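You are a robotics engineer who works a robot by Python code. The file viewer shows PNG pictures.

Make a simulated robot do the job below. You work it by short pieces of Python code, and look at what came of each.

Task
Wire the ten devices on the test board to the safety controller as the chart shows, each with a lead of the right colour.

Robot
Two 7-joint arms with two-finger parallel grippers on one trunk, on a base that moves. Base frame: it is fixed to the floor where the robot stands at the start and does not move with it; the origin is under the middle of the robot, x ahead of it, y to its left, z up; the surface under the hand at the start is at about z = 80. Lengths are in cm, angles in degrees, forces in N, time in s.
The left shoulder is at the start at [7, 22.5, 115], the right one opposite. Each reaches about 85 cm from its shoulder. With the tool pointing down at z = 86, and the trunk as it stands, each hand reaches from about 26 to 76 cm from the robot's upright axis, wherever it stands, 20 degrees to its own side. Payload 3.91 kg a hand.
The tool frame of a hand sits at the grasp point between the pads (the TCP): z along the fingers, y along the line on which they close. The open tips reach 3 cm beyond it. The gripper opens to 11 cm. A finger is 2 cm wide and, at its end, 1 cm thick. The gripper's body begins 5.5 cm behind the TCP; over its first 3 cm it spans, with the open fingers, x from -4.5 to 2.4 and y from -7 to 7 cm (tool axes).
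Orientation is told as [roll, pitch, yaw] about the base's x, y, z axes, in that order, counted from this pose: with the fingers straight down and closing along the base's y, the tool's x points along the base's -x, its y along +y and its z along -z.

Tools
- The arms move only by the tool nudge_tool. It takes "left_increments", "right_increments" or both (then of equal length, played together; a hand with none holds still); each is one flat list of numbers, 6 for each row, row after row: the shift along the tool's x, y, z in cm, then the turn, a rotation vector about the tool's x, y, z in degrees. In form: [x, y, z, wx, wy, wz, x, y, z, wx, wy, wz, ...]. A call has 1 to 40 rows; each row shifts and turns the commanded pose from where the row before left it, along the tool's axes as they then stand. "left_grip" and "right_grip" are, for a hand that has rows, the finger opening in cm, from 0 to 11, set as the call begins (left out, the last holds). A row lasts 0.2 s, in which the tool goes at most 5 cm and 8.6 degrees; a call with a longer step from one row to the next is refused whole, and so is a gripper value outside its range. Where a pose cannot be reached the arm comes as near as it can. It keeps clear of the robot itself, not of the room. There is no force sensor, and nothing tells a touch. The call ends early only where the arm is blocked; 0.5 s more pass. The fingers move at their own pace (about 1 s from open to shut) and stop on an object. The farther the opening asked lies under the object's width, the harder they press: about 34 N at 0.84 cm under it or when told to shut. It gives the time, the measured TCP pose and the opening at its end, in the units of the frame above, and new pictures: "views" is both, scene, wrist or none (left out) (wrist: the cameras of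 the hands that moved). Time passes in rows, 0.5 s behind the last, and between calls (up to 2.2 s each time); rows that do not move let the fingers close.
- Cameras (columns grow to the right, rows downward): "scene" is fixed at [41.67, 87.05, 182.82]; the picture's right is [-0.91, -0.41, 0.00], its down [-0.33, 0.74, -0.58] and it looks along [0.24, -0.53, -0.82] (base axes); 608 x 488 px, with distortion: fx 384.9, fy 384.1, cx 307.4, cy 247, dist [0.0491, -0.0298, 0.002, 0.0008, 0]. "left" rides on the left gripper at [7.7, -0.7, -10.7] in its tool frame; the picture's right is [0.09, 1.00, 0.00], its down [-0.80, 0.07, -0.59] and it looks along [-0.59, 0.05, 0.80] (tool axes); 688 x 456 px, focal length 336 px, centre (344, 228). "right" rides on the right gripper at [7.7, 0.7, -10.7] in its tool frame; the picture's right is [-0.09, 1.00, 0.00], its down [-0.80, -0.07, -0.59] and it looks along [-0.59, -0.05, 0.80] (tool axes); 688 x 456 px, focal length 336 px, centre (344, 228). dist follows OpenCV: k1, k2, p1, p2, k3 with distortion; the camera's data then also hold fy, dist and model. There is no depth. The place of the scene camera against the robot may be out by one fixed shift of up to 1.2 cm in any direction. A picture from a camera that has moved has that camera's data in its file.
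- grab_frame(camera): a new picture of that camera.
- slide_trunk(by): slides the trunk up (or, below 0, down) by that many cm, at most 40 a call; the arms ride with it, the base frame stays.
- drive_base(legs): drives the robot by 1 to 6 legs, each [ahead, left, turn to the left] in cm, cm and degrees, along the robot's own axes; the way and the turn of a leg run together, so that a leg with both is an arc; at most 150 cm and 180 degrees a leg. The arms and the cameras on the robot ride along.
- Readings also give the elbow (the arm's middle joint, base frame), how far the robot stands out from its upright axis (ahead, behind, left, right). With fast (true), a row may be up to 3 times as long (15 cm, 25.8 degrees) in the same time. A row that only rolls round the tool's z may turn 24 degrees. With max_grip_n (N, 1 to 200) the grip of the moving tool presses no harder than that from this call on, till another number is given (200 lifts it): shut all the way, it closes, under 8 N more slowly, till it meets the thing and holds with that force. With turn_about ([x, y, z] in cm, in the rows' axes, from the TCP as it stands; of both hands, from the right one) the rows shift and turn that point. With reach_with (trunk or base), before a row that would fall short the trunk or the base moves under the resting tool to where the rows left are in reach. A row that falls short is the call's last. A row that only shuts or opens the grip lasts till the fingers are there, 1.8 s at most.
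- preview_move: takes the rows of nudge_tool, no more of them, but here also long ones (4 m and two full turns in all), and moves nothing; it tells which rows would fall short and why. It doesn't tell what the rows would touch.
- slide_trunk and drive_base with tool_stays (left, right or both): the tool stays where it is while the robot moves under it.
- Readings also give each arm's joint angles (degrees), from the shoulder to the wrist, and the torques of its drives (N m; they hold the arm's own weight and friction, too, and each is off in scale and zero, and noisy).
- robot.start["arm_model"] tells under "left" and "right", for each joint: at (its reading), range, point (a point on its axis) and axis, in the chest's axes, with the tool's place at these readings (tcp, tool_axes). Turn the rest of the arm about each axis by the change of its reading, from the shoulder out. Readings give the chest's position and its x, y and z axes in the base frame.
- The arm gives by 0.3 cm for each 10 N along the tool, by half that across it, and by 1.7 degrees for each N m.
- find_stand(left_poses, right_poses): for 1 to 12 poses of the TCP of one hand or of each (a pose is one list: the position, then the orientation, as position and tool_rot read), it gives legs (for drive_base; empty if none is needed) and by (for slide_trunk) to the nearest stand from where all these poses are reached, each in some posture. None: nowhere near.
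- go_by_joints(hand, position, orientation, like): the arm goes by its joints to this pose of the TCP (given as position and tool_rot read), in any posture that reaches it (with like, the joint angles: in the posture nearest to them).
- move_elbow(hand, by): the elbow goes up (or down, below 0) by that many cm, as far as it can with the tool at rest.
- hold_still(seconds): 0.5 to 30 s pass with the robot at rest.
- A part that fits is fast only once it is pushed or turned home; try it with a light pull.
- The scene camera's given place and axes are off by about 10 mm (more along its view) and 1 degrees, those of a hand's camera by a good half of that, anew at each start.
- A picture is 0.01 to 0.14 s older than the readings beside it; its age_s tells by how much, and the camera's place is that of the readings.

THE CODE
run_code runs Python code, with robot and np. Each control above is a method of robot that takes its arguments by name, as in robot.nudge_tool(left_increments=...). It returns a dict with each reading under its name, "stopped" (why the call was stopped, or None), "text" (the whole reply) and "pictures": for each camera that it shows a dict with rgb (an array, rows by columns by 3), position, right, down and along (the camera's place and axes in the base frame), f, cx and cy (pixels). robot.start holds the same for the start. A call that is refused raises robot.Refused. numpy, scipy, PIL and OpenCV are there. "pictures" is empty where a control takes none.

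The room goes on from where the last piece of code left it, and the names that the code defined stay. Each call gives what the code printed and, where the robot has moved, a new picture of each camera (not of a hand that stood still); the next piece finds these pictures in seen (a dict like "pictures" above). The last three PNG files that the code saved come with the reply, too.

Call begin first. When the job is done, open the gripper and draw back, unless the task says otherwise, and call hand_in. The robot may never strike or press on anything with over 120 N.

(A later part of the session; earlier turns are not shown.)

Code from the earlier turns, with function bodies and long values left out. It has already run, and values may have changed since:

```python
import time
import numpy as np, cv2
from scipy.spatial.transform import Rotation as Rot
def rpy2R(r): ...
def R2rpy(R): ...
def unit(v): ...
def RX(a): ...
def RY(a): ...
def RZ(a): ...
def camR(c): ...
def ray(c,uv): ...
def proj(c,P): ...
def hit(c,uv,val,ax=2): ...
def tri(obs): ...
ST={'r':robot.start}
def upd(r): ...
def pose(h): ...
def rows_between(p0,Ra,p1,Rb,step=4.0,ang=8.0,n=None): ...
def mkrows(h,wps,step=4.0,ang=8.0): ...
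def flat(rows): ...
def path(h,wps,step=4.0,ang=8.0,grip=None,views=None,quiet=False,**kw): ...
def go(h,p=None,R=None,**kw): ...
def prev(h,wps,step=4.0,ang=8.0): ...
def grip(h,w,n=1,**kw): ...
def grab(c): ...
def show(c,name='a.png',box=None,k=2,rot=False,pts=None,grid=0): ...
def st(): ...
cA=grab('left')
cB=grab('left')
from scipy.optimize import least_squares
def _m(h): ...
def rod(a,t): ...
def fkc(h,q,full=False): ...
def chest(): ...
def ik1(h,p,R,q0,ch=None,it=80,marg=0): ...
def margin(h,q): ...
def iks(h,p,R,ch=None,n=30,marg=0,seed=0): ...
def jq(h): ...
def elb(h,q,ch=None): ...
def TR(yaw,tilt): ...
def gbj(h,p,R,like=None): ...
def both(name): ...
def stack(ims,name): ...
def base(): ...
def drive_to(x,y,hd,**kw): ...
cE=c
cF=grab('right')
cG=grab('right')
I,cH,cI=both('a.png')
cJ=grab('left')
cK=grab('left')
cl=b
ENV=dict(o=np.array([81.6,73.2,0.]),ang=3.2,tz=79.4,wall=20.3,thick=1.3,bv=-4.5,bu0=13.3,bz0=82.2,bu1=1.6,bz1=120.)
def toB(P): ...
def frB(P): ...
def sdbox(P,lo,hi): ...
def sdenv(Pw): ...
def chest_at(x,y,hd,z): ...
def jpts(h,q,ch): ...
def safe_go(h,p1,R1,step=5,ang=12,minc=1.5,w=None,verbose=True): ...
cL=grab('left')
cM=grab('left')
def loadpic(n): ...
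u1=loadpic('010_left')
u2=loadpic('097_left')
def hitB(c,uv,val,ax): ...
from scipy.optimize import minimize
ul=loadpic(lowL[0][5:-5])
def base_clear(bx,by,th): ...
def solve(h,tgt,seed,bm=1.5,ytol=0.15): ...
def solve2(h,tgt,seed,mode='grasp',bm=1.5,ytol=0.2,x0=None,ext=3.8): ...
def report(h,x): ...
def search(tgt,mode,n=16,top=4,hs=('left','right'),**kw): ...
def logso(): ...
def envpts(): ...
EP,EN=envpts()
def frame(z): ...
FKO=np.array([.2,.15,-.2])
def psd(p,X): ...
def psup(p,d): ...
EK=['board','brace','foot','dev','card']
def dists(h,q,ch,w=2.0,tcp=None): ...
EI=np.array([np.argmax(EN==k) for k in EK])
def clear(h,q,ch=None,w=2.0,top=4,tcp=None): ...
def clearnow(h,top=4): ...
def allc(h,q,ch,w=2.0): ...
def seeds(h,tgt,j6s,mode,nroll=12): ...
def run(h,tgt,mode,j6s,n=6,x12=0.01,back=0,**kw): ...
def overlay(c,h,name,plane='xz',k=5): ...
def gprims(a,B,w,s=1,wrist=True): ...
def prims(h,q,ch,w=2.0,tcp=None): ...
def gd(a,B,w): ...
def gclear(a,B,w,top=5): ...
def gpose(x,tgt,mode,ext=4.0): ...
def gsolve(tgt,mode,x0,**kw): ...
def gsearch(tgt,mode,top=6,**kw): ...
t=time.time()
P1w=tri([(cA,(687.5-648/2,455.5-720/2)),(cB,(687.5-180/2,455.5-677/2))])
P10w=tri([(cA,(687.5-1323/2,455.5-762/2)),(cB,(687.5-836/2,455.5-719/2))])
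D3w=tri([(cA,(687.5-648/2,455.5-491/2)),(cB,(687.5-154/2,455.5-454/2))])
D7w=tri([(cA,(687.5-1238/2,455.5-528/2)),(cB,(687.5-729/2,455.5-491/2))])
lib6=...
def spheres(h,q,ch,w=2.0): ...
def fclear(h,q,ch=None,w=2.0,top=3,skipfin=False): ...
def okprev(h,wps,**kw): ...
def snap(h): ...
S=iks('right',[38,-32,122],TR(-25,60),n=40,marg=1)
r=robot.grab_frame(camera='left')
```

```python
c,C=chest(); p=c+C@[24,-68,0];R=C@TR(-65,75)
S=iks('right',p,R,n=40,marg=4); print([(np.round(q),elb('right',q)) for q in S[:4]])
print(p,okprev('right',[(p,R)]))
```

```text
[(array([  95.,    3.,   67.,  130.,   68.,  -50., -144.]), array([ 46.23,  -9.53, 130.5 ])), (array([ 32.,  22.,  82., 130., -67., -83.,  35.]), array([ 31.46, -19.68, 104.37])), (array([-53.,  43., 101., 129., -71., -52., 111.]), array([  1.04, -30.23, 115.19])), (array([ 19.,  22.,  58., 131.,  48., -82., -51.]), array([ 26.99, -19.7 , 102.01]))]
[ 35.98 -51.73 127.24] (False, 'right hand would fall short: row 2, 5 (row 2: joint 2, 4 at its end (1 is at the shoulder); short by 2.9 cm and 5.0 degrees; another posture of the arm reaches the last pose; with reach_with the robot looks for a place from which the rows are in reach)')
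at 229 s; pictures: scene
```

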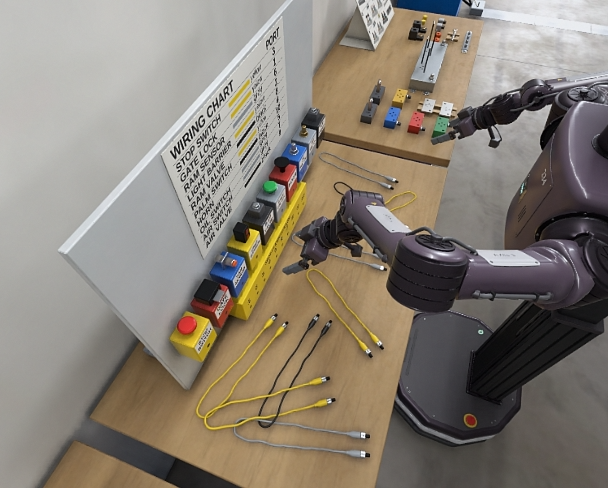

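```python
c,C=chest(); p=c+C@[22,-78,-4];R=C@TR(-55,65)
wp=[(c+C@[34,-62,-18],C@TR(-35,50)),(p,R)]
ok,t=okprev('right',wp); print(t)
if ok: path('right',wp); print(jq('right'),ST['r']['right_elbow'],ST['r']['stands out'])
ENV['ang']=3.4; EP,EN=envpts()
SOCK={}
b1=toB(P1w[0])[0];b3=toB(D3w[0])[0]; print(b1,toB(P10w[0]),b3,toB(D7w[0]))
for i in range(10):
    SOCK['P%d'%(i+1)]=frB([b1[0],b1[1]-4.6*i,83.6]); SOCK['D%d'%(i+1)]=frB([b3[0],b3[1]-8.6*(i-2),97.85])
CAL=[]
def calpose(h,v,dist,z,yaw,tilt,roll):
    return frB([-5.2-dist,v,z]),RZ(3.4+yaw)@RX(roll)@TR(0,tilt)
plan=[(-42,10,98,0,35,0),(-42,6,88,0,30,0),(-46,6,89,20,30,0),(-38,6,89,-20,30,0),(-42,7,90,0,25,25),(-42,7,90,0,25,-25),(-42,16,92,0,35,0),(-42,6,101,0,30,0),(-42,7,100,15,40,20),(-42,7,100,-15,20,-20),(-45,24,100,10,40,0),(-45,12,104,0,15,0),(-32,9,97,25,40,-10),(-50,9,97,-25,40,10),(-42,5,86.5,0,30,0)]
def docal(h,plan,out):
    for pl in plan:
        p,R=calpose(h,*pl); q,e=ik1(h,p,R,jq(h)); cl=fclear(h,q,w=11)
        ok,t=okprev(h,[(p,R)])
        if cl[0][0]<1.2 or not ok: print('skip',pl,cl[0],t[:110]); continue
        go(h,p,R,step=3,ang=6,quiet=True); upd(robot.hold_still(seconds=0.5)); out.append(snap(h))
docal('left',plan,CAL); print(len(CAL))
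show(CAL[-1],'a.png',box=(200,100,500,260),k=5,rot=True)
```

```text
every row is in reach
right at [ 34.51 -61.59 123.43] [-0.4, -64.8, -51.6] err [0.02 0.22 0.19] 0.1 w 11.01
[ 82.5 142.2 -73.9 107.5 -38.  -14.1 107.1] [-5.13, -28.14, 130.36] [62.8, 26.5, 45.4, 84.2]
[ -5.27 -25.32  83.64] [[ -5.26 -66.81  83.59]] [ -5.34 -24.56  97.86] [[ -5.22 -58.98  97.83]]
skip (-42, 10, 98, 0, 35, 0) (7.3, 'fin', 'dev') left hand would fall short: row 1, 2 (row 1: joint 1, 2 at its end (1 is at the shoulder); short by 2.6 cm and
skip (-42, 6, 88, 0, 30, 0) (6.5, 'fin', 'ctrl') left hand would fall short: row 1, 2, 3, 4 (row 1: joint 1, 2 at its end (1 is at the shoulder); short by 3.4 
skip (-46, 6, 89, 20, 30, 0) (7.5, 'fin', 'dev') left hand would fall short: row 1, 2, 3, 4 (row 1: joint 1, 2 at its end (1 is at the shoulder); short by 3.8 
skip (-38, 6, 89, -20, 30, 0) (4.3, 'fin', 'ctrl') left hand would fall short: row 1, 2, 3, 4 (row 1: joint 1, 2 at its end (1 is at the shoulder); short by 2.3 
skip (-42, 7, 90, 0, 25, 25) (7.3, 'fin', 'dev') left hand would fall short: row 1, 2, 3, 4 (row 1: joint 1, 2 at its end (1 is at the shoulder); short by 3.1 
skip (-42, 7, 90, 0, 25, -25) (7.4, 'fin', 'ctrl') left hand would fall short: row 1, 2, 3, 4 (row 1: joint 1, 2 at its end (1 is at the shoulder); short by 1.8 
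skip (-42, 16, 92, 0, 35, 0) (11.2, 'fin', 'table') left hand would fall short: row 1, 2, 3 (row 1: joint 1, 2 at its end (1 is at the shoulder); short by 2.9 cm 
skip (-42, 6, 101, 0, 30, 0) (4.0, 'fin', 'dev') left hand would fall short: row 1, 2 (row 1: joint 1, 2 at its end (1 is at the shoulder); short by 3.1 cm and
skip (-42, 7, 100, 15, 40, 20) (6.8, 'fin', 'dev') left hand would fall short: row 1, 2, 3 (row 1: joint 1, 2 at its end (1 is at the shoulder); short by 2.1 cm 
skip (-42, 7, 100, -15, 20, -20) (3.9, 'fin', 'dev') left hand would fall short: row 4, 5 (row 4: joint 1, 2 at its end (1 is at the shoulder); short by 1.1 cm and
skip (-45, 24, 100, 10, 40, 0) (16.6, 'fin', 'table') left hand would fall short: row 1, 2, 3, 4 (row 1: joint 1, 2 at its end (1 is at the shoulder); short by 1.9 
skip (-45, 12, 104, 0, 15, 0) (10.4, 'fin', 'dev') left hand would fall short: row 1, 2, 3, 4 (row 1: joint 1, 2 at its end (1 is at the shoulder); short by 1.5 
skip (-32, 9, 97, 25, 40, -10) (2.8, 'fin', 'dev') left hand would fall short: row 2, 3 (row 2: joint 1, 2, 7 at its end (1 is at the shoulder); short by 1.2 cm 
skip (-50, 9, 97, -25, 40, 10) (4.9, 'fin', 'dev') left hand would fall short: row 1, 2, 3, 4 (row 1: joint 1, 2 at its end (1 is at the shoulder); short by 3.1 
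skip (-42, 5, 86.5, 0, 30, 0) (6.3, 'fin', 'ctrl') left hand would fall short: row 1, 2, 3, 4, 5 (row 1: joint 1, 2 at its end (1 is at the shoulder); short by 3
0
Traceback (most recent call last):
  File "code52", line 21, in <module>
    show(CAL[-1],'a.png',box=(200,100,500,260),k=5,rot=True)
         ~~~^^^^
IndexError: list index out of range
at 233 s; pictures: scene, right
```

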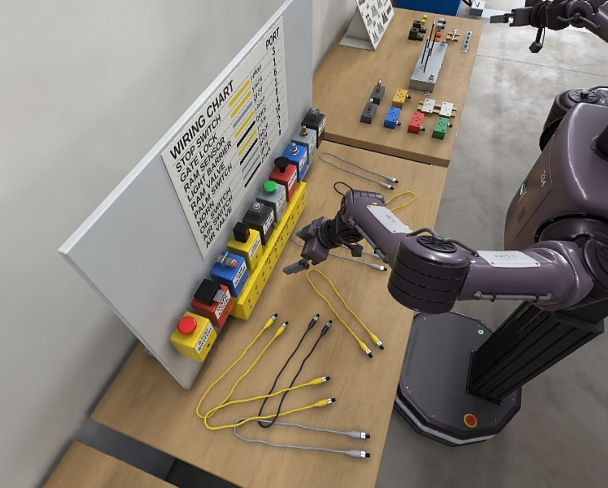

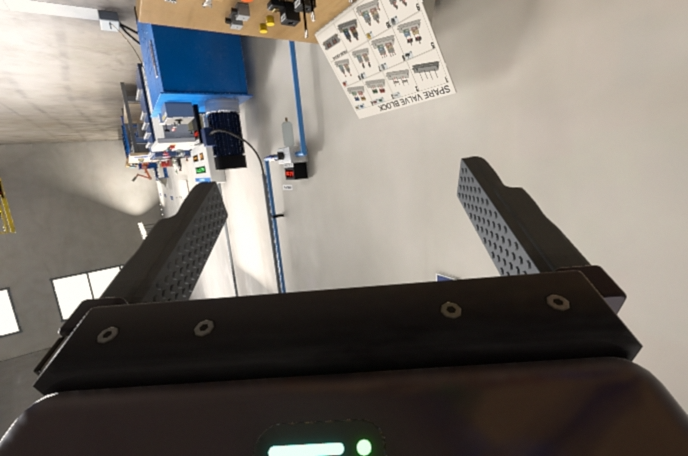

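```python
drive_to(-15,8,3)
p,R=pose('left')[0]+[0,0,2],TR(3,35)
S=iks('left',p,R,n=40,marg=4); print([(np.round(q),elb('left',q)) for q in S[:6]])
q=min(S,key=lambda q:np.abs(q-np.array([75,35,-80,75,-60,-20,110])).sum())
gbj('left',p,R,like=q)
drive_to(8,8,3)
docal('left',plan,CAL); print(len(CAL))
```

```text
base [-14.46   8.08   2.8 ]
[(array([ 20.,   4., -13., 107.,  14., -91.,  -1.]), array([ 3.23, 32.5 , 99.39])), (array([ 22.,   6., -19., 105.,  38., -92., -18.]), array([ 4.3 , 33.26, 99.95])), (array([ 113.,   39., -123.,  103.,  -52.,  -18.,  151.]), array([ 13.3 ,  48.88, 135.37])), (array([ 122.,   33., -136.,  104.,  -44.,  -13.,  158.]), array([ 13.39,  46.34, 139.4 ])), (array([ 64.,  41., -58.,  99., -80., -43., 130.]), array([ 12.1 ,  49.86, 117.62]))]
left gbj [ 44.06  28.06 102.94] [0.0, -34.8, 3.2] [ 66.4  41.5 -60.6  98.9 -79.8 -41.9 132.4] elbow [12.3, 50.41, 118.35]
base [7.62 8.19 2.9 ]
skip (-46, 6, 89, 20, 30, 0) (0.6, 'fin', 'ctrl') every row is in reach
skip (-38, 6, 89, -20, 30, 0) (0.6, 'fin', 'ctrl') every row is in reach
skip (-45, 24, 100, 10, 40, 0) (17.4, 'fin', 'table') left hand would fall short: row 5 (row 5: joint 5, 7 at its end (1 is at the shoulder); short by 0.8 cm and 2.
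left at [68.19 40.17 97.03] [-13.0, -39.0, 36.6] err [-0.12 -0.39  0.03] 0.3 w 11.0
12
at 270 s; pictures: scene, right, left
```

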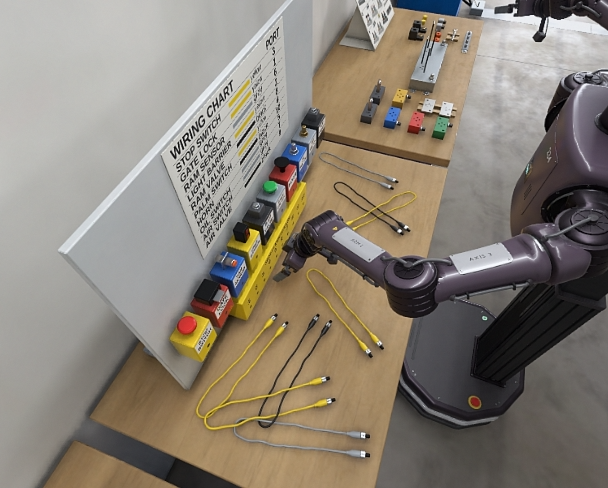

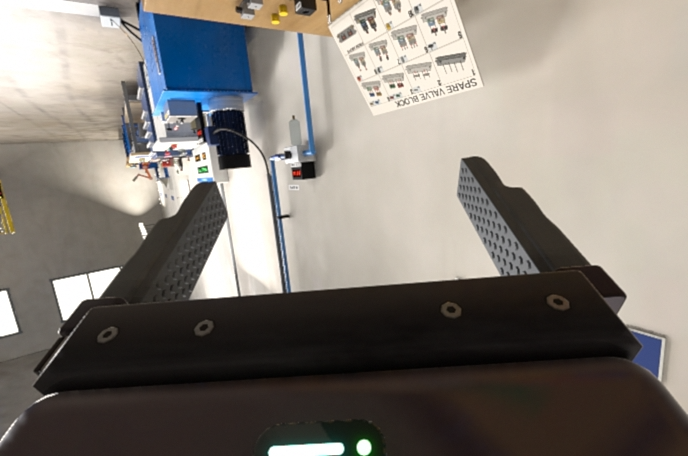

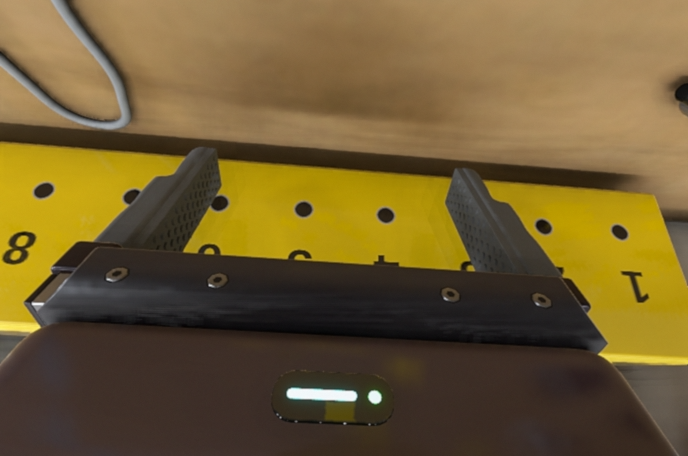

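```python
lib7 = r'''
from scipy import ndimage as ndi
def rectify(c,P,half=1.6,res=0.04):
    v=RZ(ENV['ang'])[:,1];n=int(half/res);g=np.arange(-n,n+1)*res
    X=P[None,None]-g[None,:,None]*v[None,None]-g[:,None,None]*np.array([0,0,1.])[None,None]
    uv=proj(c,X.reshape(-1,3)).reshape(len(g),len(g),2).astype(np.float32)
    return cv2.remap(c['rgb'],uv[...,0],uv[...,1],cv2.INTER_CUBIC,borderValue=(255,0,255)),X,uv
def gmask(h,w):
    M=np.zeros((456,688),np.uint8)
    if h=='left':
        cv2.fillPoly(M,[np.array([(0,456),(0,330),(50,262),(80,238),(565,270),(612,345),(688,430),(688,456)])],1)
        k=(11-w)/2*21.0;k2=(11-w)/2*28.5
        cv2.fillPoly(M,[np.array([(80+k2,245),(152+k*1.1,172),(192+k,145),(220+k,145),(225+k,188),(185+k2,256)],int),np.array([(450-k,164),(478-k,164),(514-k*1.1,200),(565-k2,280),(470-k2,275),(441-k,205)],int)],1)
    else:
        cv2.fillPoly(M,[np.array([(0,456),(30,385),(58,330),(80,296),(600,262),(632,300),(646,350),(688,400),(688,456)])],1)
        k=(11-w)/2*21.0;k2=(11-w)/2*28.5
        cv2.fillPoly(M,[np.array([(95+k2,298),(155+k*1.1,217),(192+k,178),(220+k,178),(232+k,215),(192+k2,304)],int),np.array([(457-k,153),(486-k,153),(528-k*1.1,186),(596-k2,270),(498-k2,280),(454-k,196)],int)],1)
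    return M
def findsock(c,P,search=1.0,r0=0.41):
    q=(P-c['position'])@camR(c)
    if q[2]<5: return None
    u0=proj(c,P)
    if not(6<u0[0]<682 and 6<u0[1]<300): return None
    res=0.04;I,X,uv=rectify(c,P,search+0.8,res);G=I[...,:].astype(float).max(2)
    n=17;yy,xx=np.mgrid[-n:n+1,-n:n+1]*res;rr=np.hypot(xx,yy)
    T=np.where(rr<r0-.04,-1.,0);ring=(rr>r0+.02)&(rr<r0+.14);T=T/-T.sum()+ring/ring.sum()
    S=ndi.correlate(G,T,mode='nearest');m=int(0.8/res);S2=S[m:-m,m:-m]
    i,j=np.unravel_index(np.argmax(S2),S2.shape);i+=m;j+=m
    # refine on radial edges
    ctr=np.array([i,j],float);Gs=ndi.gaussian_filter(G,.7);th=np.linspace(0,2*np.pi,32,endpoint=False);rs=np.arange(.2,.62,.01)/res
    for it in range(3):
        pr=ndi.map_coordinates(Gs,[ctr[0]+np.outer(np.sin(th),rs),ctr[1]+np.outer(np.cos(th),rs)],order=3,mode='nearest')
        gr=np.gradient(pr,axis=1);w=np.maximum(gr-.5*gr.max(1,keepdims=True),0);e=(w*rs).sum(1)/np.maximum(w.sum(1),1e-6)
        A=np.c_[np.sin(th),np.cos(th),np.ones(32)];s=np.linalg.lstsq(A,e,rcond=None)[0];ctr+=s[:2];rms=np.std(e-A@s)*res
    u=np.array([ndi.map_coordinates(uv[...,k].astype(float),ctr[:,None],order=1)[0] for k in(0,1)])
    M=gmask(c['hand'],c['w']);rp=int(.6*c['f']/q[2])+1;a,b=int(u[0]),int(u[1])
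    if a-rp<0 or a+rp>687 or b-rp<0 or M[b-rp:b+rp+1,a-rp:a+rp+1].any(): return None
    if S[i,j]<14 or rms>.035 or not .33<s[2]*res<.5: return None
    return u,s[2]*res,rms,S[i,j]
'''
open('lib7.py','w').write(lib7); exec(lib7)
def detect(CAL):
    OB=[]
    for k,c in enumerate(CAL):
        o={}
        for n,P in SOCK.items():
            f=findsock(c,P)
            if f: o[n]=f
        OB.append(o); print(k,{n:(round(f[1],2),round(f[2],3)) for n,f in o.items()})
    return OB
OBL=detect(CAL)
stack([show(CAL[k],None,box=(0,0,688,280),k=2,pts=[f[0] for f in OBL[k].values()]) for k in (0,2,5)],'a.png')
show(CAL[-1],'b.png',box=(280,190,410,240),k=10)
```

```text
0 {'P1': (np.float64(0.45), np.float64(0.006)), 'P2': (np.float64(0.45), np.float64(0.007)), 'P3': (np.float64(0.45), np.float64(0.006)), 'P4': (np.float64(0.45), np.float64(0.005)), 'P5': (np.float64(0.45), np.float64(0.006)), 'P6': (np.float64(0.45), np.float64(0.006)), 'P7': (np.float64(0.45), np.float64(0.006)), 'P8': (np.float64(0.46), np.float64(0.006)), 'P9': (np.float64(0.46), np.float64(0.006)), 'P10': (np.float64(0.46), np.float64(0.006))}
1 {'P1': (np.float64(0.46), np.float64(0.005)), 'P4': (np.float64(0.46), np.float64(0.007)), 'P5': (np.float64(0.47), np.float64(0.006)), 'P8': (np.float64(0.47), np.float64(0.006))}
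2 {'P1': (np.float64(0.46), np.float64(0.005)), 'P2': (np.float64(0.46), np.float64(0.005)), 'P3': (np.float64(0.46), np.float64(0.005)), 'D3': (np.float64(0.44), np.float64(0.006)), 'P4': (np.float64(0.46), np.float64(0.006)), 'P5': (np.float64(0.46), np.float64(0.006)), 'P8': (np.float64(0.47), np.float64(0.007))}
3 {'P4': (np.float64(0.46), np.float64(0.005)), 'P5': (np.float64(0.46), np.float64(0.006)), 'P6': (np.float64(0.46), np.float64(0.006)), 'P7': (np.float64(0.46), np.float64(0.005)), 'P8': (np.float64(0.46), np.float64(0.006)), 'P9': (np.float64(0.46), np.float64(0.006)), 'P10': (np.float64(0.46), np.float64(0.005))}
4 {'P3': (np.float64(0.45), np.float64(0.006)), 'P4': (np.float64(0.45), np.float64(0.005)), 'P5': (np.float64(0.45), np.float64(0.007)), 'P6': (np.float64(0.45), np.float64(0.005)), 'P9': (np.float64(0.45), np.float64(0.005)), 'P10': (np.float64(0.46), np.float64(0.006))}
5 {'P1': (np.float64(0.45), np.float64(0.009)), 'P2': (np.float64(0.45), np.float64(0.007)), 'P3': (np.float64(0.46), np.float64(0.007)), 'D3': (np.float64(0.44), np.float64(0.008)), 'P4': (np.float64(0.46), np.float64(0.008)), 'P5': (np.float64(0.46), np.float64(0.008)), 'D5': (np.float64(0.43), np.float64(0.006)), 'P6': (np.float64(0.46), np.float64(0.007)), 'P7': (np.float64(0.46), np.float64(0.006)), 'D7': (np.float64(0.44), np.float64(0.006)), 'P8': (np.float64(0.46), np.float64(0.007)), 'P9': (np.float64(0.46), np.float64(0.006))}
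6 {'P1': (np.float64(0.44), np.float64(0.008)), 'D1': (np.float64(0.45), np.float64(0.006)), 'P2': (np.float64(0.45), np.float64(0.007)), 'D2': (np.float64(0.42), np.float64(0.008)), 'P3': (np.float64(0.45), np.float64(0.006)), 'P4': (np.float64(0.45), np.float64(0.007)), 'D4': (np.float64(0.45), np.float64(0.005)), 'P5': (np.float64(0.46), np.float64(0.006)), 'D5': (np.float64(0.42), np.float64(0.005)), 'P6': (np.float64(0.46), np.float64(0.007)), 'P7': (np.float64(0.46), np.float64(0.006))}
7 {'P2': (np.float64(0.47), np.float64(0.009)), 'P3': (np.float64(0.47), np.float64(0.008)), 'P4': (np.float64(0.46), np.float64(0.01)), 'P5': (np.float64(0.46), np.float64(0.011)), 'P6': (np.float64(0.45), np.float64(0.01)), 'D6': (np.float64(0.45), np.float64(0.007)), 'P7': (np.float64(0.45), np.float64(0.009)), 'P8': (np.float64(0.45), np.float64(0.011)), 'D8': (np.float64(0.41), np.float64(0.018)), 'P9': (np.float64(0.42), np.float64(0.03))}
8 {'P1': (np.float64(0.44), np.float64(0.012)), 'P2': (np.float64(0.44), np.float64(0.009)), 'P3': (np.float64(0.44), np.float64(0.01)), 'D3': (np.float64(0.43), np.float64(0.009)), 'P4': (np.float64(0.44), np.float64(0.009)), 'P5': (np.float64(0.44), np.float64(0.009)), 'P6': (np.float64(0.44), np.float64(0.009)), 'P7': (np.float64(0.44), np.float64(0.01)), 'P8': (np.float64(0.44), np.float64(0.008)), 'D8': (np.float64(0.44), np.float64(0.008)), 'P9': (np.float64(0.44), np.float64(0.01)), 'P10': (np.float64(0.44), np.float64(0.01))}
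9 {'P1': (np.float64(0.45), np.float64(0.007)), 'P2': (np.float64(0.44), np.float64(0.006)), 'P3': (np.float64(0.45), np.float64(0.006)), 'P4': (np.float64(0.45), np.float64(0.005)), 'D5': (np.float64(0.43), np.float64(0.006))}
10 {'P4': (np.float64(0.47), np.float64(0.007)), 'P5': (np.float64(0.46), np.float64(0.007)), 'P6': (np.float64(0.46), np.float64(0.007)), 'P7': (np.float64(0.46), np.float64(0.007)), 'P8': (np.float64(0.45), np.float64(0.006)), 'P9': (np.float64(0.46), np.float64(0.007)), 'P10': (np.float64(0.45), np.float64(0.007))}
11 {'P1': (np.float64(0.46), np.float64(0.007)), 'P4': (np.float64(0.46), np.float64(0.006)), 'P5': (np.float64(0.47), np.float64(0.006)), 'P8': (np.float64(0.47), np.float64(0.007))}
at 270 s; pictures: a.png, b.png
```

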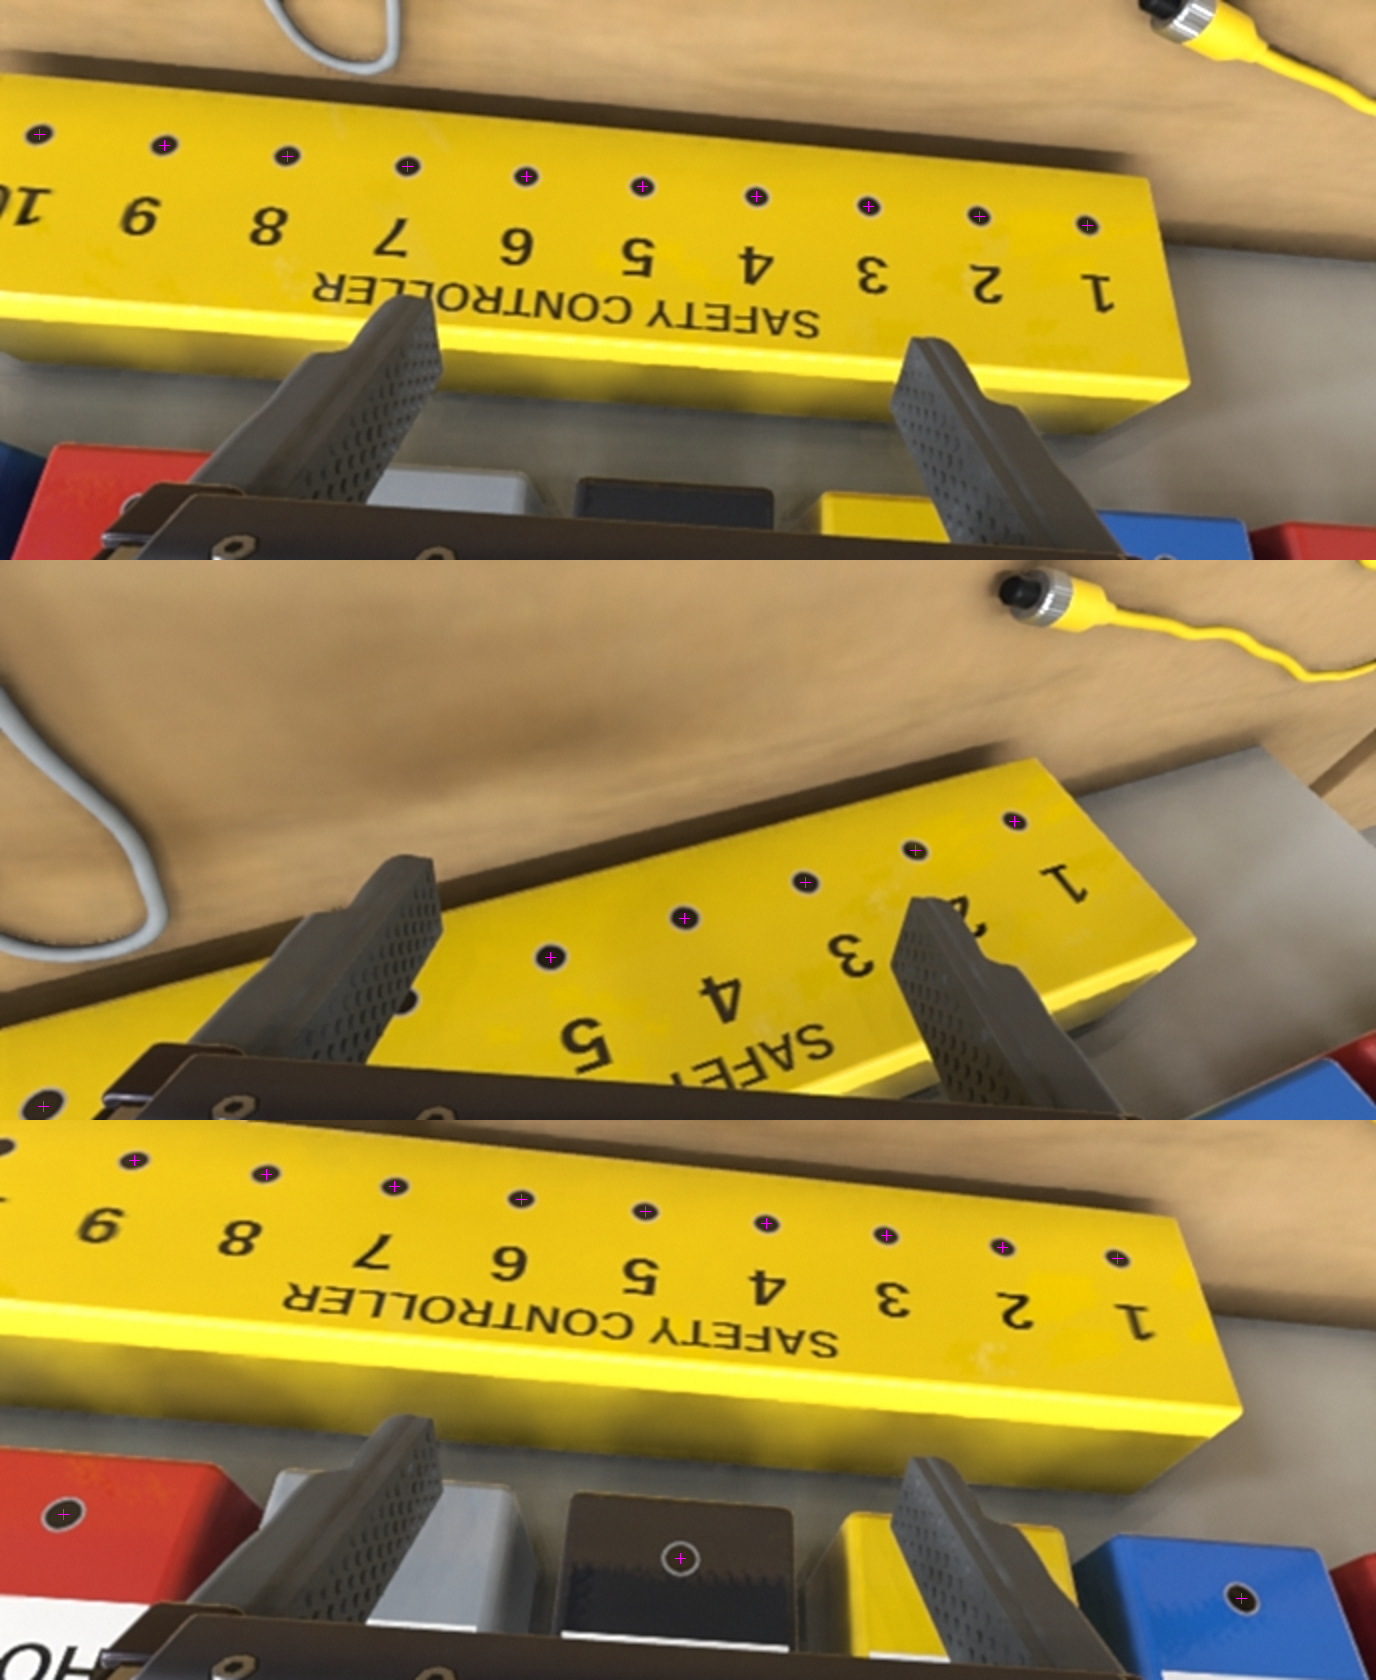

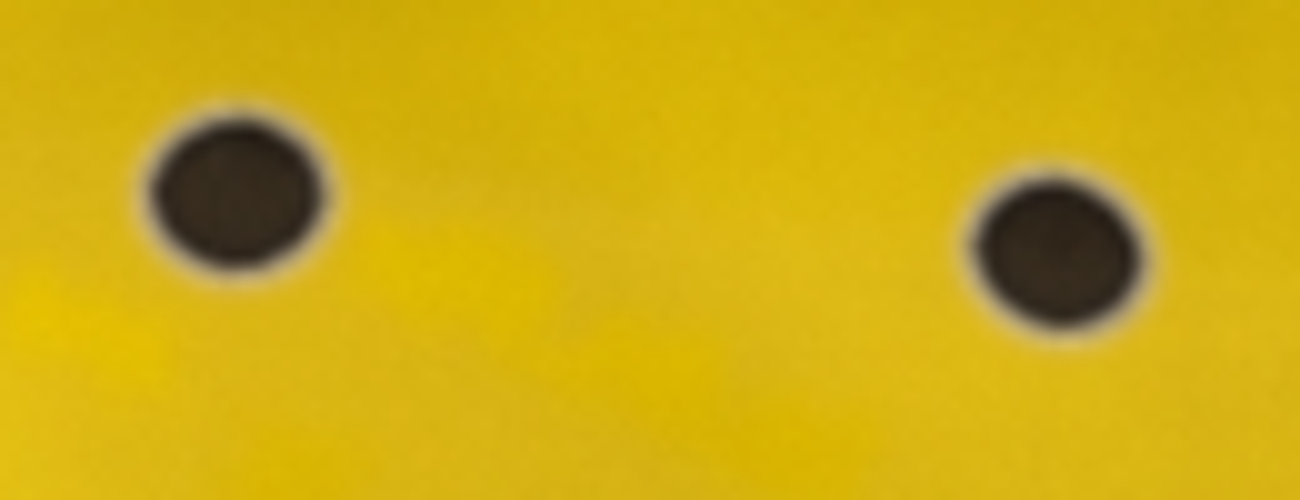

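```python
def layout(b):
    R=RZ(b[3]);S={}
    for i in range(10):
        S['P%d'%(i+1)]=b[:3]+R@[0,-b[4]*(i-4.5),0]; S['D%d'%(i+1)]=b[:3]+R@[b[5],b[6]-b[8]*(i-4.5),b[7]]
    return S
def corr(c,m,d=None):
    R=camR(c);p=c['position']+R@m[:3];R=R@Rot.from_rotvec(np.radians(m[3:6])).as_matrix()
    if d is not None: p=p+d[:3];R=Rot.from_rotvec(np.radians(d[3:])).as_matrix()@R
    o=dict(c);o.update(position=p,right=R[:,0],down=R[:,1],along=R[:,2],f=c['f']*(1+m[6]),cx=c['cx']+m[7],cy=c['cy']+m[8]);return o
def BA(CAL,OB,b0,fixb=False,sp=.05,sr=.1):
    n=len(CAL)
    def f(x):
        m=x[:9];b=x[9:18];S=layout(b);r=[]
        for k,(c,o) in enumerate(zip(CAL,OB)):
            d=x[18+6*k:24+6*k];cc=corr(c,m,d)
            if o: r+=list(((np.atleast_2d(proj(cc,[S[n_] for n_ in o]))-np.array([v[0] for v in o.values()]))/.15).ravel())
            r+=list(d/np.array([sp]*3+[sr]*3))
        r+=list((m-[0,0,0,0,0,0,0,-.5,-.5])/[.6,.6,.6,.6,.6,.6,.003,.5,.5])
        if fixb: r+=list((b[4:]-b0[4:])/.003)
        return np.array(r)
    s=least_squares(f,np.r_[np.zeros(9),b0,np.zeros(6*n)],loss='soft_l1')
    cov=np.linalg.inv(s.jac.T@s.jac);print('cost',2*s.cost,len(s.fun)); print('mount',np.round(s.x[:9],3),'+-',np.round(np.sqrt(np.diag(cov))[:9],3));print('board',[round(float(v),3) for v in s.x[9:18]],np.round(np.sqrt(np.diag(cov))[9:18],3))
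    print(s.x[18:].reshape(-1,6)); return s.x[:9],s.x[9:18]
b0=np.r_[(SOCK['P5']+SOCK['P6'])/2,3.4,4.6,0,0,14.25,8.6]
mL,bL=BA(CAL,OBL,b0)
```

```text
cost 31.870443053820555 271
mount [ 0.49  0.43 -0.62 -0.   -0.25  0.09  0.   -0.49 -0.69] +- [0.08 0.08 0.09 0.1  0.12 0.06 0.   0.33 0.41]
board [77.322, 27.411, 84.403, 3.074, 4.576, 0.027, -0.004, 14.122, 8.559] [0.1  0.08 0.08 0.13 0.01 0.03 0.01 0.04 0.03]
[[ 0.01 -0.14 -0.03 -0.03  0.04 -0.07]
 [ 0.03  0.03  0.05  0.04 -0.08 -0.01]
 [ 0.02 -0.01 -0.05 -0.01  0.01 -0.03]
 [-0.03  0.   -0.01 -0.    0.04  0.02]
 [ 0.03 -0.03  0.01 -0.07 -0.05  0.03]
 [-0.07 -0.02 -0.02 -0.06  0.04 -0.01]
 [-0.05  0.05  0.04  0.03  0.   -0.07]
 [ 0.01  0.06  0.1   0.02  0.    0.03]
 [-0.   -0.   -0.01  0.04  0.02  0.04]
 [-0.01  0.01  0.   -0.    0.02 -0.  ]
 [ 0.03  0.   -0.01  0.   -0.02  0.02]
 [ 0.   -0.01 -0.01  0.03  0.01 -0.01]]
at 270 s; pictures: none, as the robot has not moved
```

```python
b0=np.r_[bL[:4],4.6,0,0,14.2,8.6]
mL,bL=BA(CAL,OBL,b0,fixb=True)
MOUNT={'left':mL}
SOCK=layout(bL)
cJ_,cK_,cH_,cL_,cM_,u1_,u2_,cB_,cA_=[corr(c,mL) for c in(cJ,cK,cH,cL,cM,u1,u2,cB,cA)]
ENV['ang']=bL[3]
ENV['o']=np.r_[(bL[:3]+RZ(bL[3])@[5.0,46,0])[:2],0]
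print(ENV['o'],toB(SOCK['P1']))
print('board corner',toB(tri([(cJ_,(157,44)),(cK_,(106,117))])[0]),'table corner',toB(tri([(cJ_,(248,146)),(cH_,(144,84))])[0]),'cardBL',toB(tri([(cJ_,(595,76)),(cH_,(462,42))])[0]),'cardTR',toB(tri([(cJ_,(306,215)),(cH_,(162,164))])[0]))
for n,a_,b_ in [('sign',(215.5,204),(35,174.3)),('sign2',(220,236),(53,212.6)),('btop',(631,199),(442.5,160.5))]:
    P,e=tri([(u1_,a_),(u2_,b_)]); print(n,toB(P),e)
for tz in (80,):
  for n,a_,b_ in [('loop',(317,156),(317,152.5)),('bfront',(252,30),(263,31)),('bback',(265,30),(274,31)),('foot0',(272,70),(279,67)),('foot1',(400,85),(391,82)),('tbl',(469,0),(449,0)),('tbl2',(360,262),(359,262))]:
    print(n,toB(hit(cM_,a_,tz)),toB(hit(cL_,b_,tz)))
print('right corner',toB(hit(cB_,(108,81),80)))
```

```text
cost 35.7519389437569 276
mount [ 0.5   0.45 -0.61 -0.07 -0.21  0.07 -0.   -0.42 -0.67] +- [0.08 0.07 0.09 0.07 0.11 0.06 0.   0.22 0.38]
board [77.443, 27.416, 84.358, 3.111, 4.6, 0.0, -0.0, 14.2, 8.599] [0.08 0.08 0.07 0.12 0.   0.   0.   0.   0.  ]
[[ 0.   -0.14 -0.03 -0.03  0.04 -0.07]
 [ 0.06  0.03  0.02  0.04 -0.05 -0.01]
 [ 0.03 -0.02 -0.08 -0.01 -0.   -0.01]
 [-0.02  0.01 -0.02  0.    0.04  0.02]
 [ 0.01 -0.03 -0.   -0.07 -0.01  0.02]
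 [-0.07 -0.02  0.   -0.06  0.02 -0.02]
 [-0.05  0.05  0.05  0.01 -0.01 -0.06]
 [ 0.    0.08  0.14  0.03 -0.03  0.02]
 [-0.03 -0.01  0.03  0.02 -0.01  0.04]
 [-0.02  0.02  0.01 -0.    0.02  0.01]
 [ 0.04 -0.01 -0.01  0.02 -0.01  0.03]
 [ 0.03 -0.   -0.05  0.03  0.03 -0.01]]
[79.94 73.62  0.  ] [[ -5.   -25.3   84.36]]
board corner [[ 1.35 -0.72 79.88]] table corner [[20.46 13.75 79.76]] cardBL [[-14.82  66.82  80.37]] cardTR [[ -0.54  24.97 106.66]]
sign [[ 21.97 -70.61 160.5 ]] [0.028229345496966568, 0.028229345496984644]
sign2 [[ 21.76 -70.47 169.05]] [0.06693988849969908, 0.06693988849968288]
btop [[  1.44  -0.05 141.76]] [0.020461899331280495, 0.02046189933127507]
loop [[  7.96 -18.83  80.  ]] [[  7.71 -18.55  80.  ]]
bfront [[ 1.05 -0.18 80.  ]] [[ 0.86 -0.04 80.  ]]
bback [[ 2.33 -0.02 80.  ]] [[ 2.11  0.11 80.  ]]
foot0 [[ 2.6  -4.55 80.  ]] [[ 2.42 -4.27 80.  ]]
foot1 [[16.92 -4.63 80.  ]] [[16.67 -4.53 80.  ]]
tbl [[20.63  5.06 80.  ]] [[20.48  5.55 80.  ]]
tbl2 [[ 20.78 -62.3   80.  ]] [[ 20.22 -57.31  80.  ]]
right corner [[  1.34 -92.12  80.  ]]
at 270 s; pictures: none, as the robot has not moved
```

```python
ENV['o']=np.r_[(bL[:3]+RZ(bL[3])@[6.0,46,0])[:2],0]
ENV.update(tz=80.0,thick=1.2,bz0=83.0,bz1=120.6,bv=-5.9); EP,EN=envpts()
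path('left',[([66,32,96],TR(3,35)),([55,38,108],TR(10,45))])
drive_to(-18,45,3)
c,C=chest()
wp=[(c+C@[40,55,-12],C@TR(30,55)),(c+C@[22,78,-4],C@TR(55,65))]
ok,t=okprev('left',wp); print(t)
if ok: path('left',wp)
p,R=c+C@[58,-20,-24],TR(3,35)
S=iks('right',p,R,n=40,marg=4); print([(np.round(q)) for q in S[:6]])
gbj('right',p,R,like=[90,42,-95,100,-65,-30,140])
print(pose('left')[0],jq('left'))
```

```text
left at [ 54.81  37.91 107.86] [-0.2, -45.1, 10.4] err [-0.19 -0.09 -0.14] 0.3 w 11.0
base [-17.69  45.05   3.1 ]
every row is in reach
left at [  0.58 123.95 123.73] [0.1, -65.2, 57.8] err [ 0.27 -0.11  0.15] 0.2 w 11.0
[array([ 16.,   3.,  -8., 109.,  10., -91.,  -1.]), array([ 113.,   43., -125.,  106.,  -50.,  -19.,  149.]), array([ 122.,   37., -138.,  107.,  -42.,  -15.,  155.]), array([ 63.,  46., -59., 102., -77., -41., 129.]), array([ 27.,   9., -25., 101.,  80., -95., -53.]), array([-58., 143.,  42., 107., -43., -15., 154.])]
right gbj [ 41.36  28.02 103.51] [-0.1, -34.9, 2.8] [ 86.8  51.3 -89.5 105.6 -65.8 -30.1 137.8] elbow [11.98, 1.96, 126.73]
[  0.66 123.96 123.62] [ 97.1 139.8 -76.4 106.7 -45.5 -19.2  99.2]
at 285 s; pictures: scene, right, left
```

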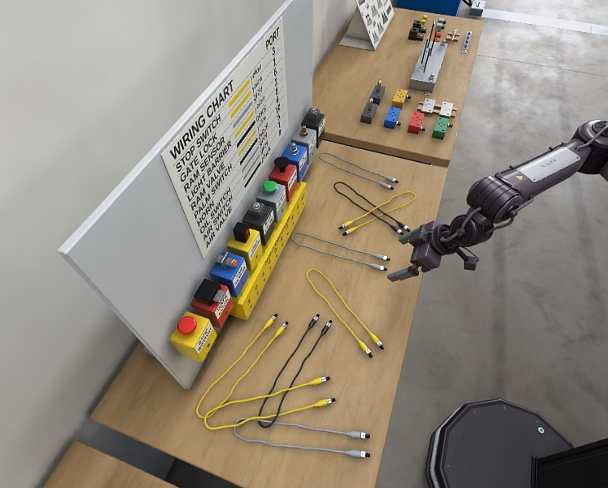

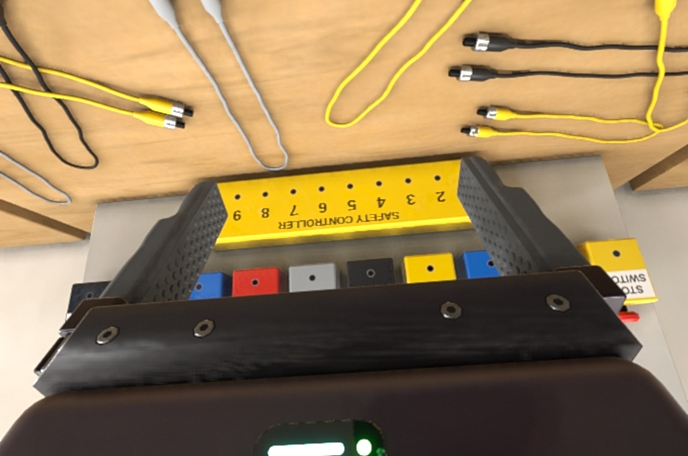

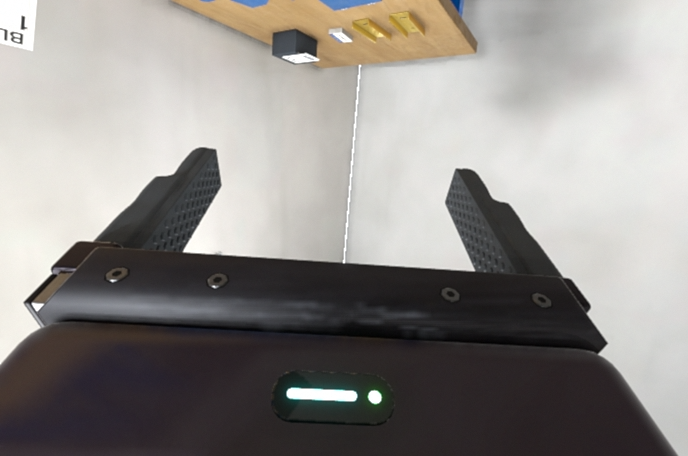

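```python
drive_to(7,45,3)
def calpose(h,v,dist,z,yaw,tilt,roll):
    return frB([-6-dist,v,z]),RZ(ENV['ang']+yaw)@RX(roll)@TR(0,tilt)
plan=[(-48,10,99,0,35,0),(-48,6,89,0,30,0),(-48,8,90,-20,30,0),(-48,8,90,20,30,0),(-48,7,91,0,25,25),(-48,7,91,0,25,-25),(-48,16,93,0,35,0),(-48,6,102,0,30,0),(-48,7,101,15,40,20),(-48,7,101,-15,20,-20),(-52,18,100,0,35,0),(-45,12,104,0,15,0),(-40,10,98,20,40,-10),(-56,10,98,-25,40,10),(-48,5,87.5,0,30,0),(-48,14,98,0,35,0)]
CALR=[];docal('right',plan,CALR)
def detect(CAL,m=None):
    OB=[]
    for k,c in enumerate(CAL):
        o={};cc=c if m is None else corr(c,m)
        for n,P in SOCK.items():
            f=findsock(cc,P,1.3)
            if f: o[n]=f
        OB.append(o)
    print([len(o) for o in OB]); return OB
OBR=detect(CALR)
mR,bR=BA(CALR,OBR,bL,fixb=True); MOUNT['right']=mR
```

```text
base [ 7.3  44.83  2.9 ]
[11, 7, 5, 5, 7, 6, 7, 13, 12, 11, 12, 13, 8, 6, 6, 11]
cost 51.375783260687726 390
mount [ 0.18  0.03 -0.15  0.11  0.12  0.84  0.   -0.48 -0.52] +- [0.07 0.08 0.08 0.06 0.11 0.06 0.   0.21 0.35]
board [77.437, 27.328, 84.437, 3.147, 4.6, 0.001, -0.0, 14.201, 8.599] [0.07 0.07 0.07 0.12 0.   0.   0.   0.   0.  ]
[[ 0.03 -0.02  0.06 -0.02 -0.09 -0.01]
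 [ 0.02  0.03 -0.07  0.    0.04  0.06]
 [-0.01 -0.    0.04  0.07 -0.03 -0.04]
 [ 0.01  0.01  0.01 -0.02 -0.03  0.05]
 [ 0.02  0.   -0.01  0.05  0.07 -0.01]
 [ 0.11  0.02  0.05  0.02 -0.08  0.03]
 [ 0.01 -0.01 -0.04 -0.09  0.05  0.01]
 [ 0.   -0.05 -0.05  0.01 -0.04  0.07]
 [-0.07  0.02  0.01 -0.   -0.08 -0.06]
 [-0.01 -0.02  0.06  0.01  0.03 -0.05]
 [-0.01 -0.02  0.   -0.06 -0.03 -0.01]
 [ 0.02 -0.08 -0.05  0.03  0.01 -0.05]
 [-0.1   0.01 -0.03 -0.08  0.14 -0.04]
 [ 0.07  0.05 -0.    0.09 -0.04  0.02]
 [-0.09  0.02  0.08 -0.05 -0.03 -0.  ]
 [-0.03  0.01 -0.07  0.01  0.05  0.  ]]
at 321 s; pictures: scene, right, left
```

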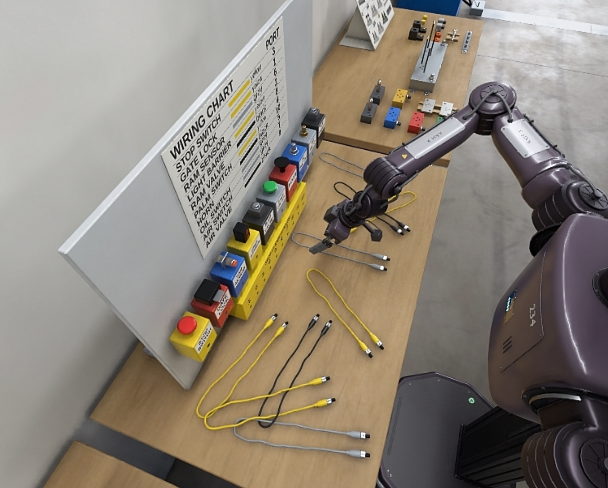

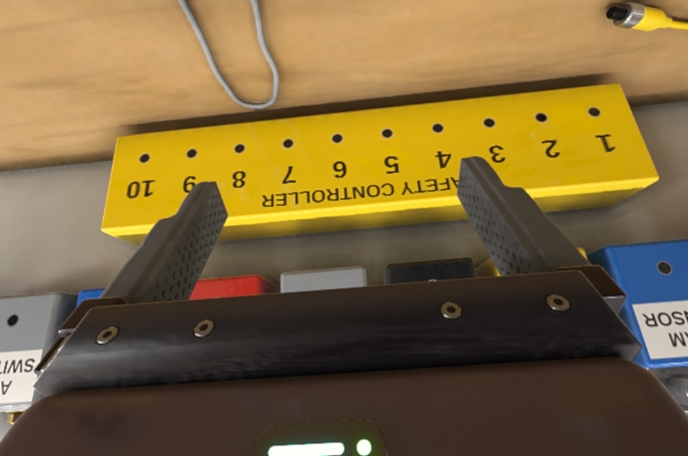

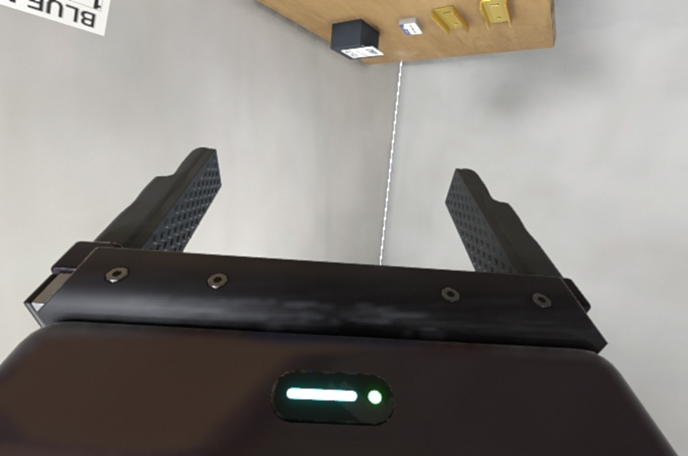

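```python
import pickle
bb=(bL+bR)/2; SOCK=layout(bb); ENV['ang']=bb[3]; ENV['o']=np.r_[(bb[:3]+RZ(bb[3])@[6.0,46,0])[:2],0]; EP,EN=envpts()
pickle.dump(dict(MOUNT=MOUNT,bb=bb,ENV=ENV),open('cal.pkl','wb'))
cl_=corr(cl,mR);ul_=corr(ul,mL);cE_=corr(cE,mR);cG_=corr(cG,mR);cF_=corr(cF,mR)
for uv in [(385,84),(405,79),(500,56),(680,10)]: print('wall',toB(hit(cl_,uv,0)))
print('rear leg',toB(hit(cl_,(395,71),0)),'leg',toB(hit(cl_,(291,8),0)))
print('legs',toB(hit(ul_,(299,125),0)),toB(hit(ul_,(347,141),0)))
for n,uv in dict(p1=(328,196),p2=(346.5,194),loop=(348,236.5),footbase=(238,66),bcorner=(378,13),tbl=(163,0)).items(): print(n,toB(hit(cE_,uv,80.75 if n[0]=='p' else 80.1)))
for c_,uvs in [(cM_,[(374,106),(304,259),(393,107),(330,260)]),(cL_,[(369,97),(288,257),(385,98),(311,259)])]:
    print([hitB(c_,uv,-5.1,1) for uv in uvs])
print([toB(hit(cM_,uv,83))[0] for uv in [(401,102),(395,121),(273,108),(271,88)]])
print([toB(hit(cM_,uv,80.2))[0] for uv in [(317,156),(328,160),(333,170),(332,190),(303.5,167),(307,190)]])
show(ul,'a.png',box=(200,110,420,270),k=6,grid=10)
```

```text
wall [[  22.89 -106.64    0.  ]]
wall [[ 22.71 -97.4    0.  ]]
wall [[ 22.68 -58.9    0.  ]]
wall [[20.67 -4.13 -0.  ]]
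rear leg [[ 12.08 -99.43   0.  ]] leg [[ -44.62 -115.71    0.  ]]
legs [[-45.05   7.04  -0.  ]] [[-44.31  23.73   0.  ]]
p1 [[ 10.09 -51.44  80.75]]
p2 [[  6.12 -51.58  80.75]]
loop [[  7.85 -19.12  80.1 ]]
footbase [[ 15.92 -87.49  80.1 ]]
bcorner [[  0.19 -91.93  80.1 ]]
tbl [[ 19.68 -95.76  80.1 ]]
[array([13.05, -5.1 , 83.11]), array([  7.04,  -5.1 , 101.45]), array([15.17, -5.1 , 82.96]), array([  9.24,  -5.1 , 101.37])]
[array([12.92, -5.1 , 82.66]), array([  5.59,  -5.1 , 105.63]), array([14.96, -5.1 , 82.5 ]), array([  7.6 ,  -5.1 , 105.66])]
[array([15.85, -4.25, 83.  ]), array([15.88, -7.11, 83.  ]), array([ 1.89, -7.05, 83.  ]), array([ 1.93, -4.25, 83.  ])]
[array([  6.98, -18.53,  80.2 ]), array([  8.66, -19.24,  80.2 ]), array([  9.59, -21.65,  80.2 ]), array([  9.84, -27.48,  80.2 ]), array([  4.97, -21.57,  80.2 ]), array([  5.54, -28.18,  80.2 ])]
at 321 s; pictures: a.png
```

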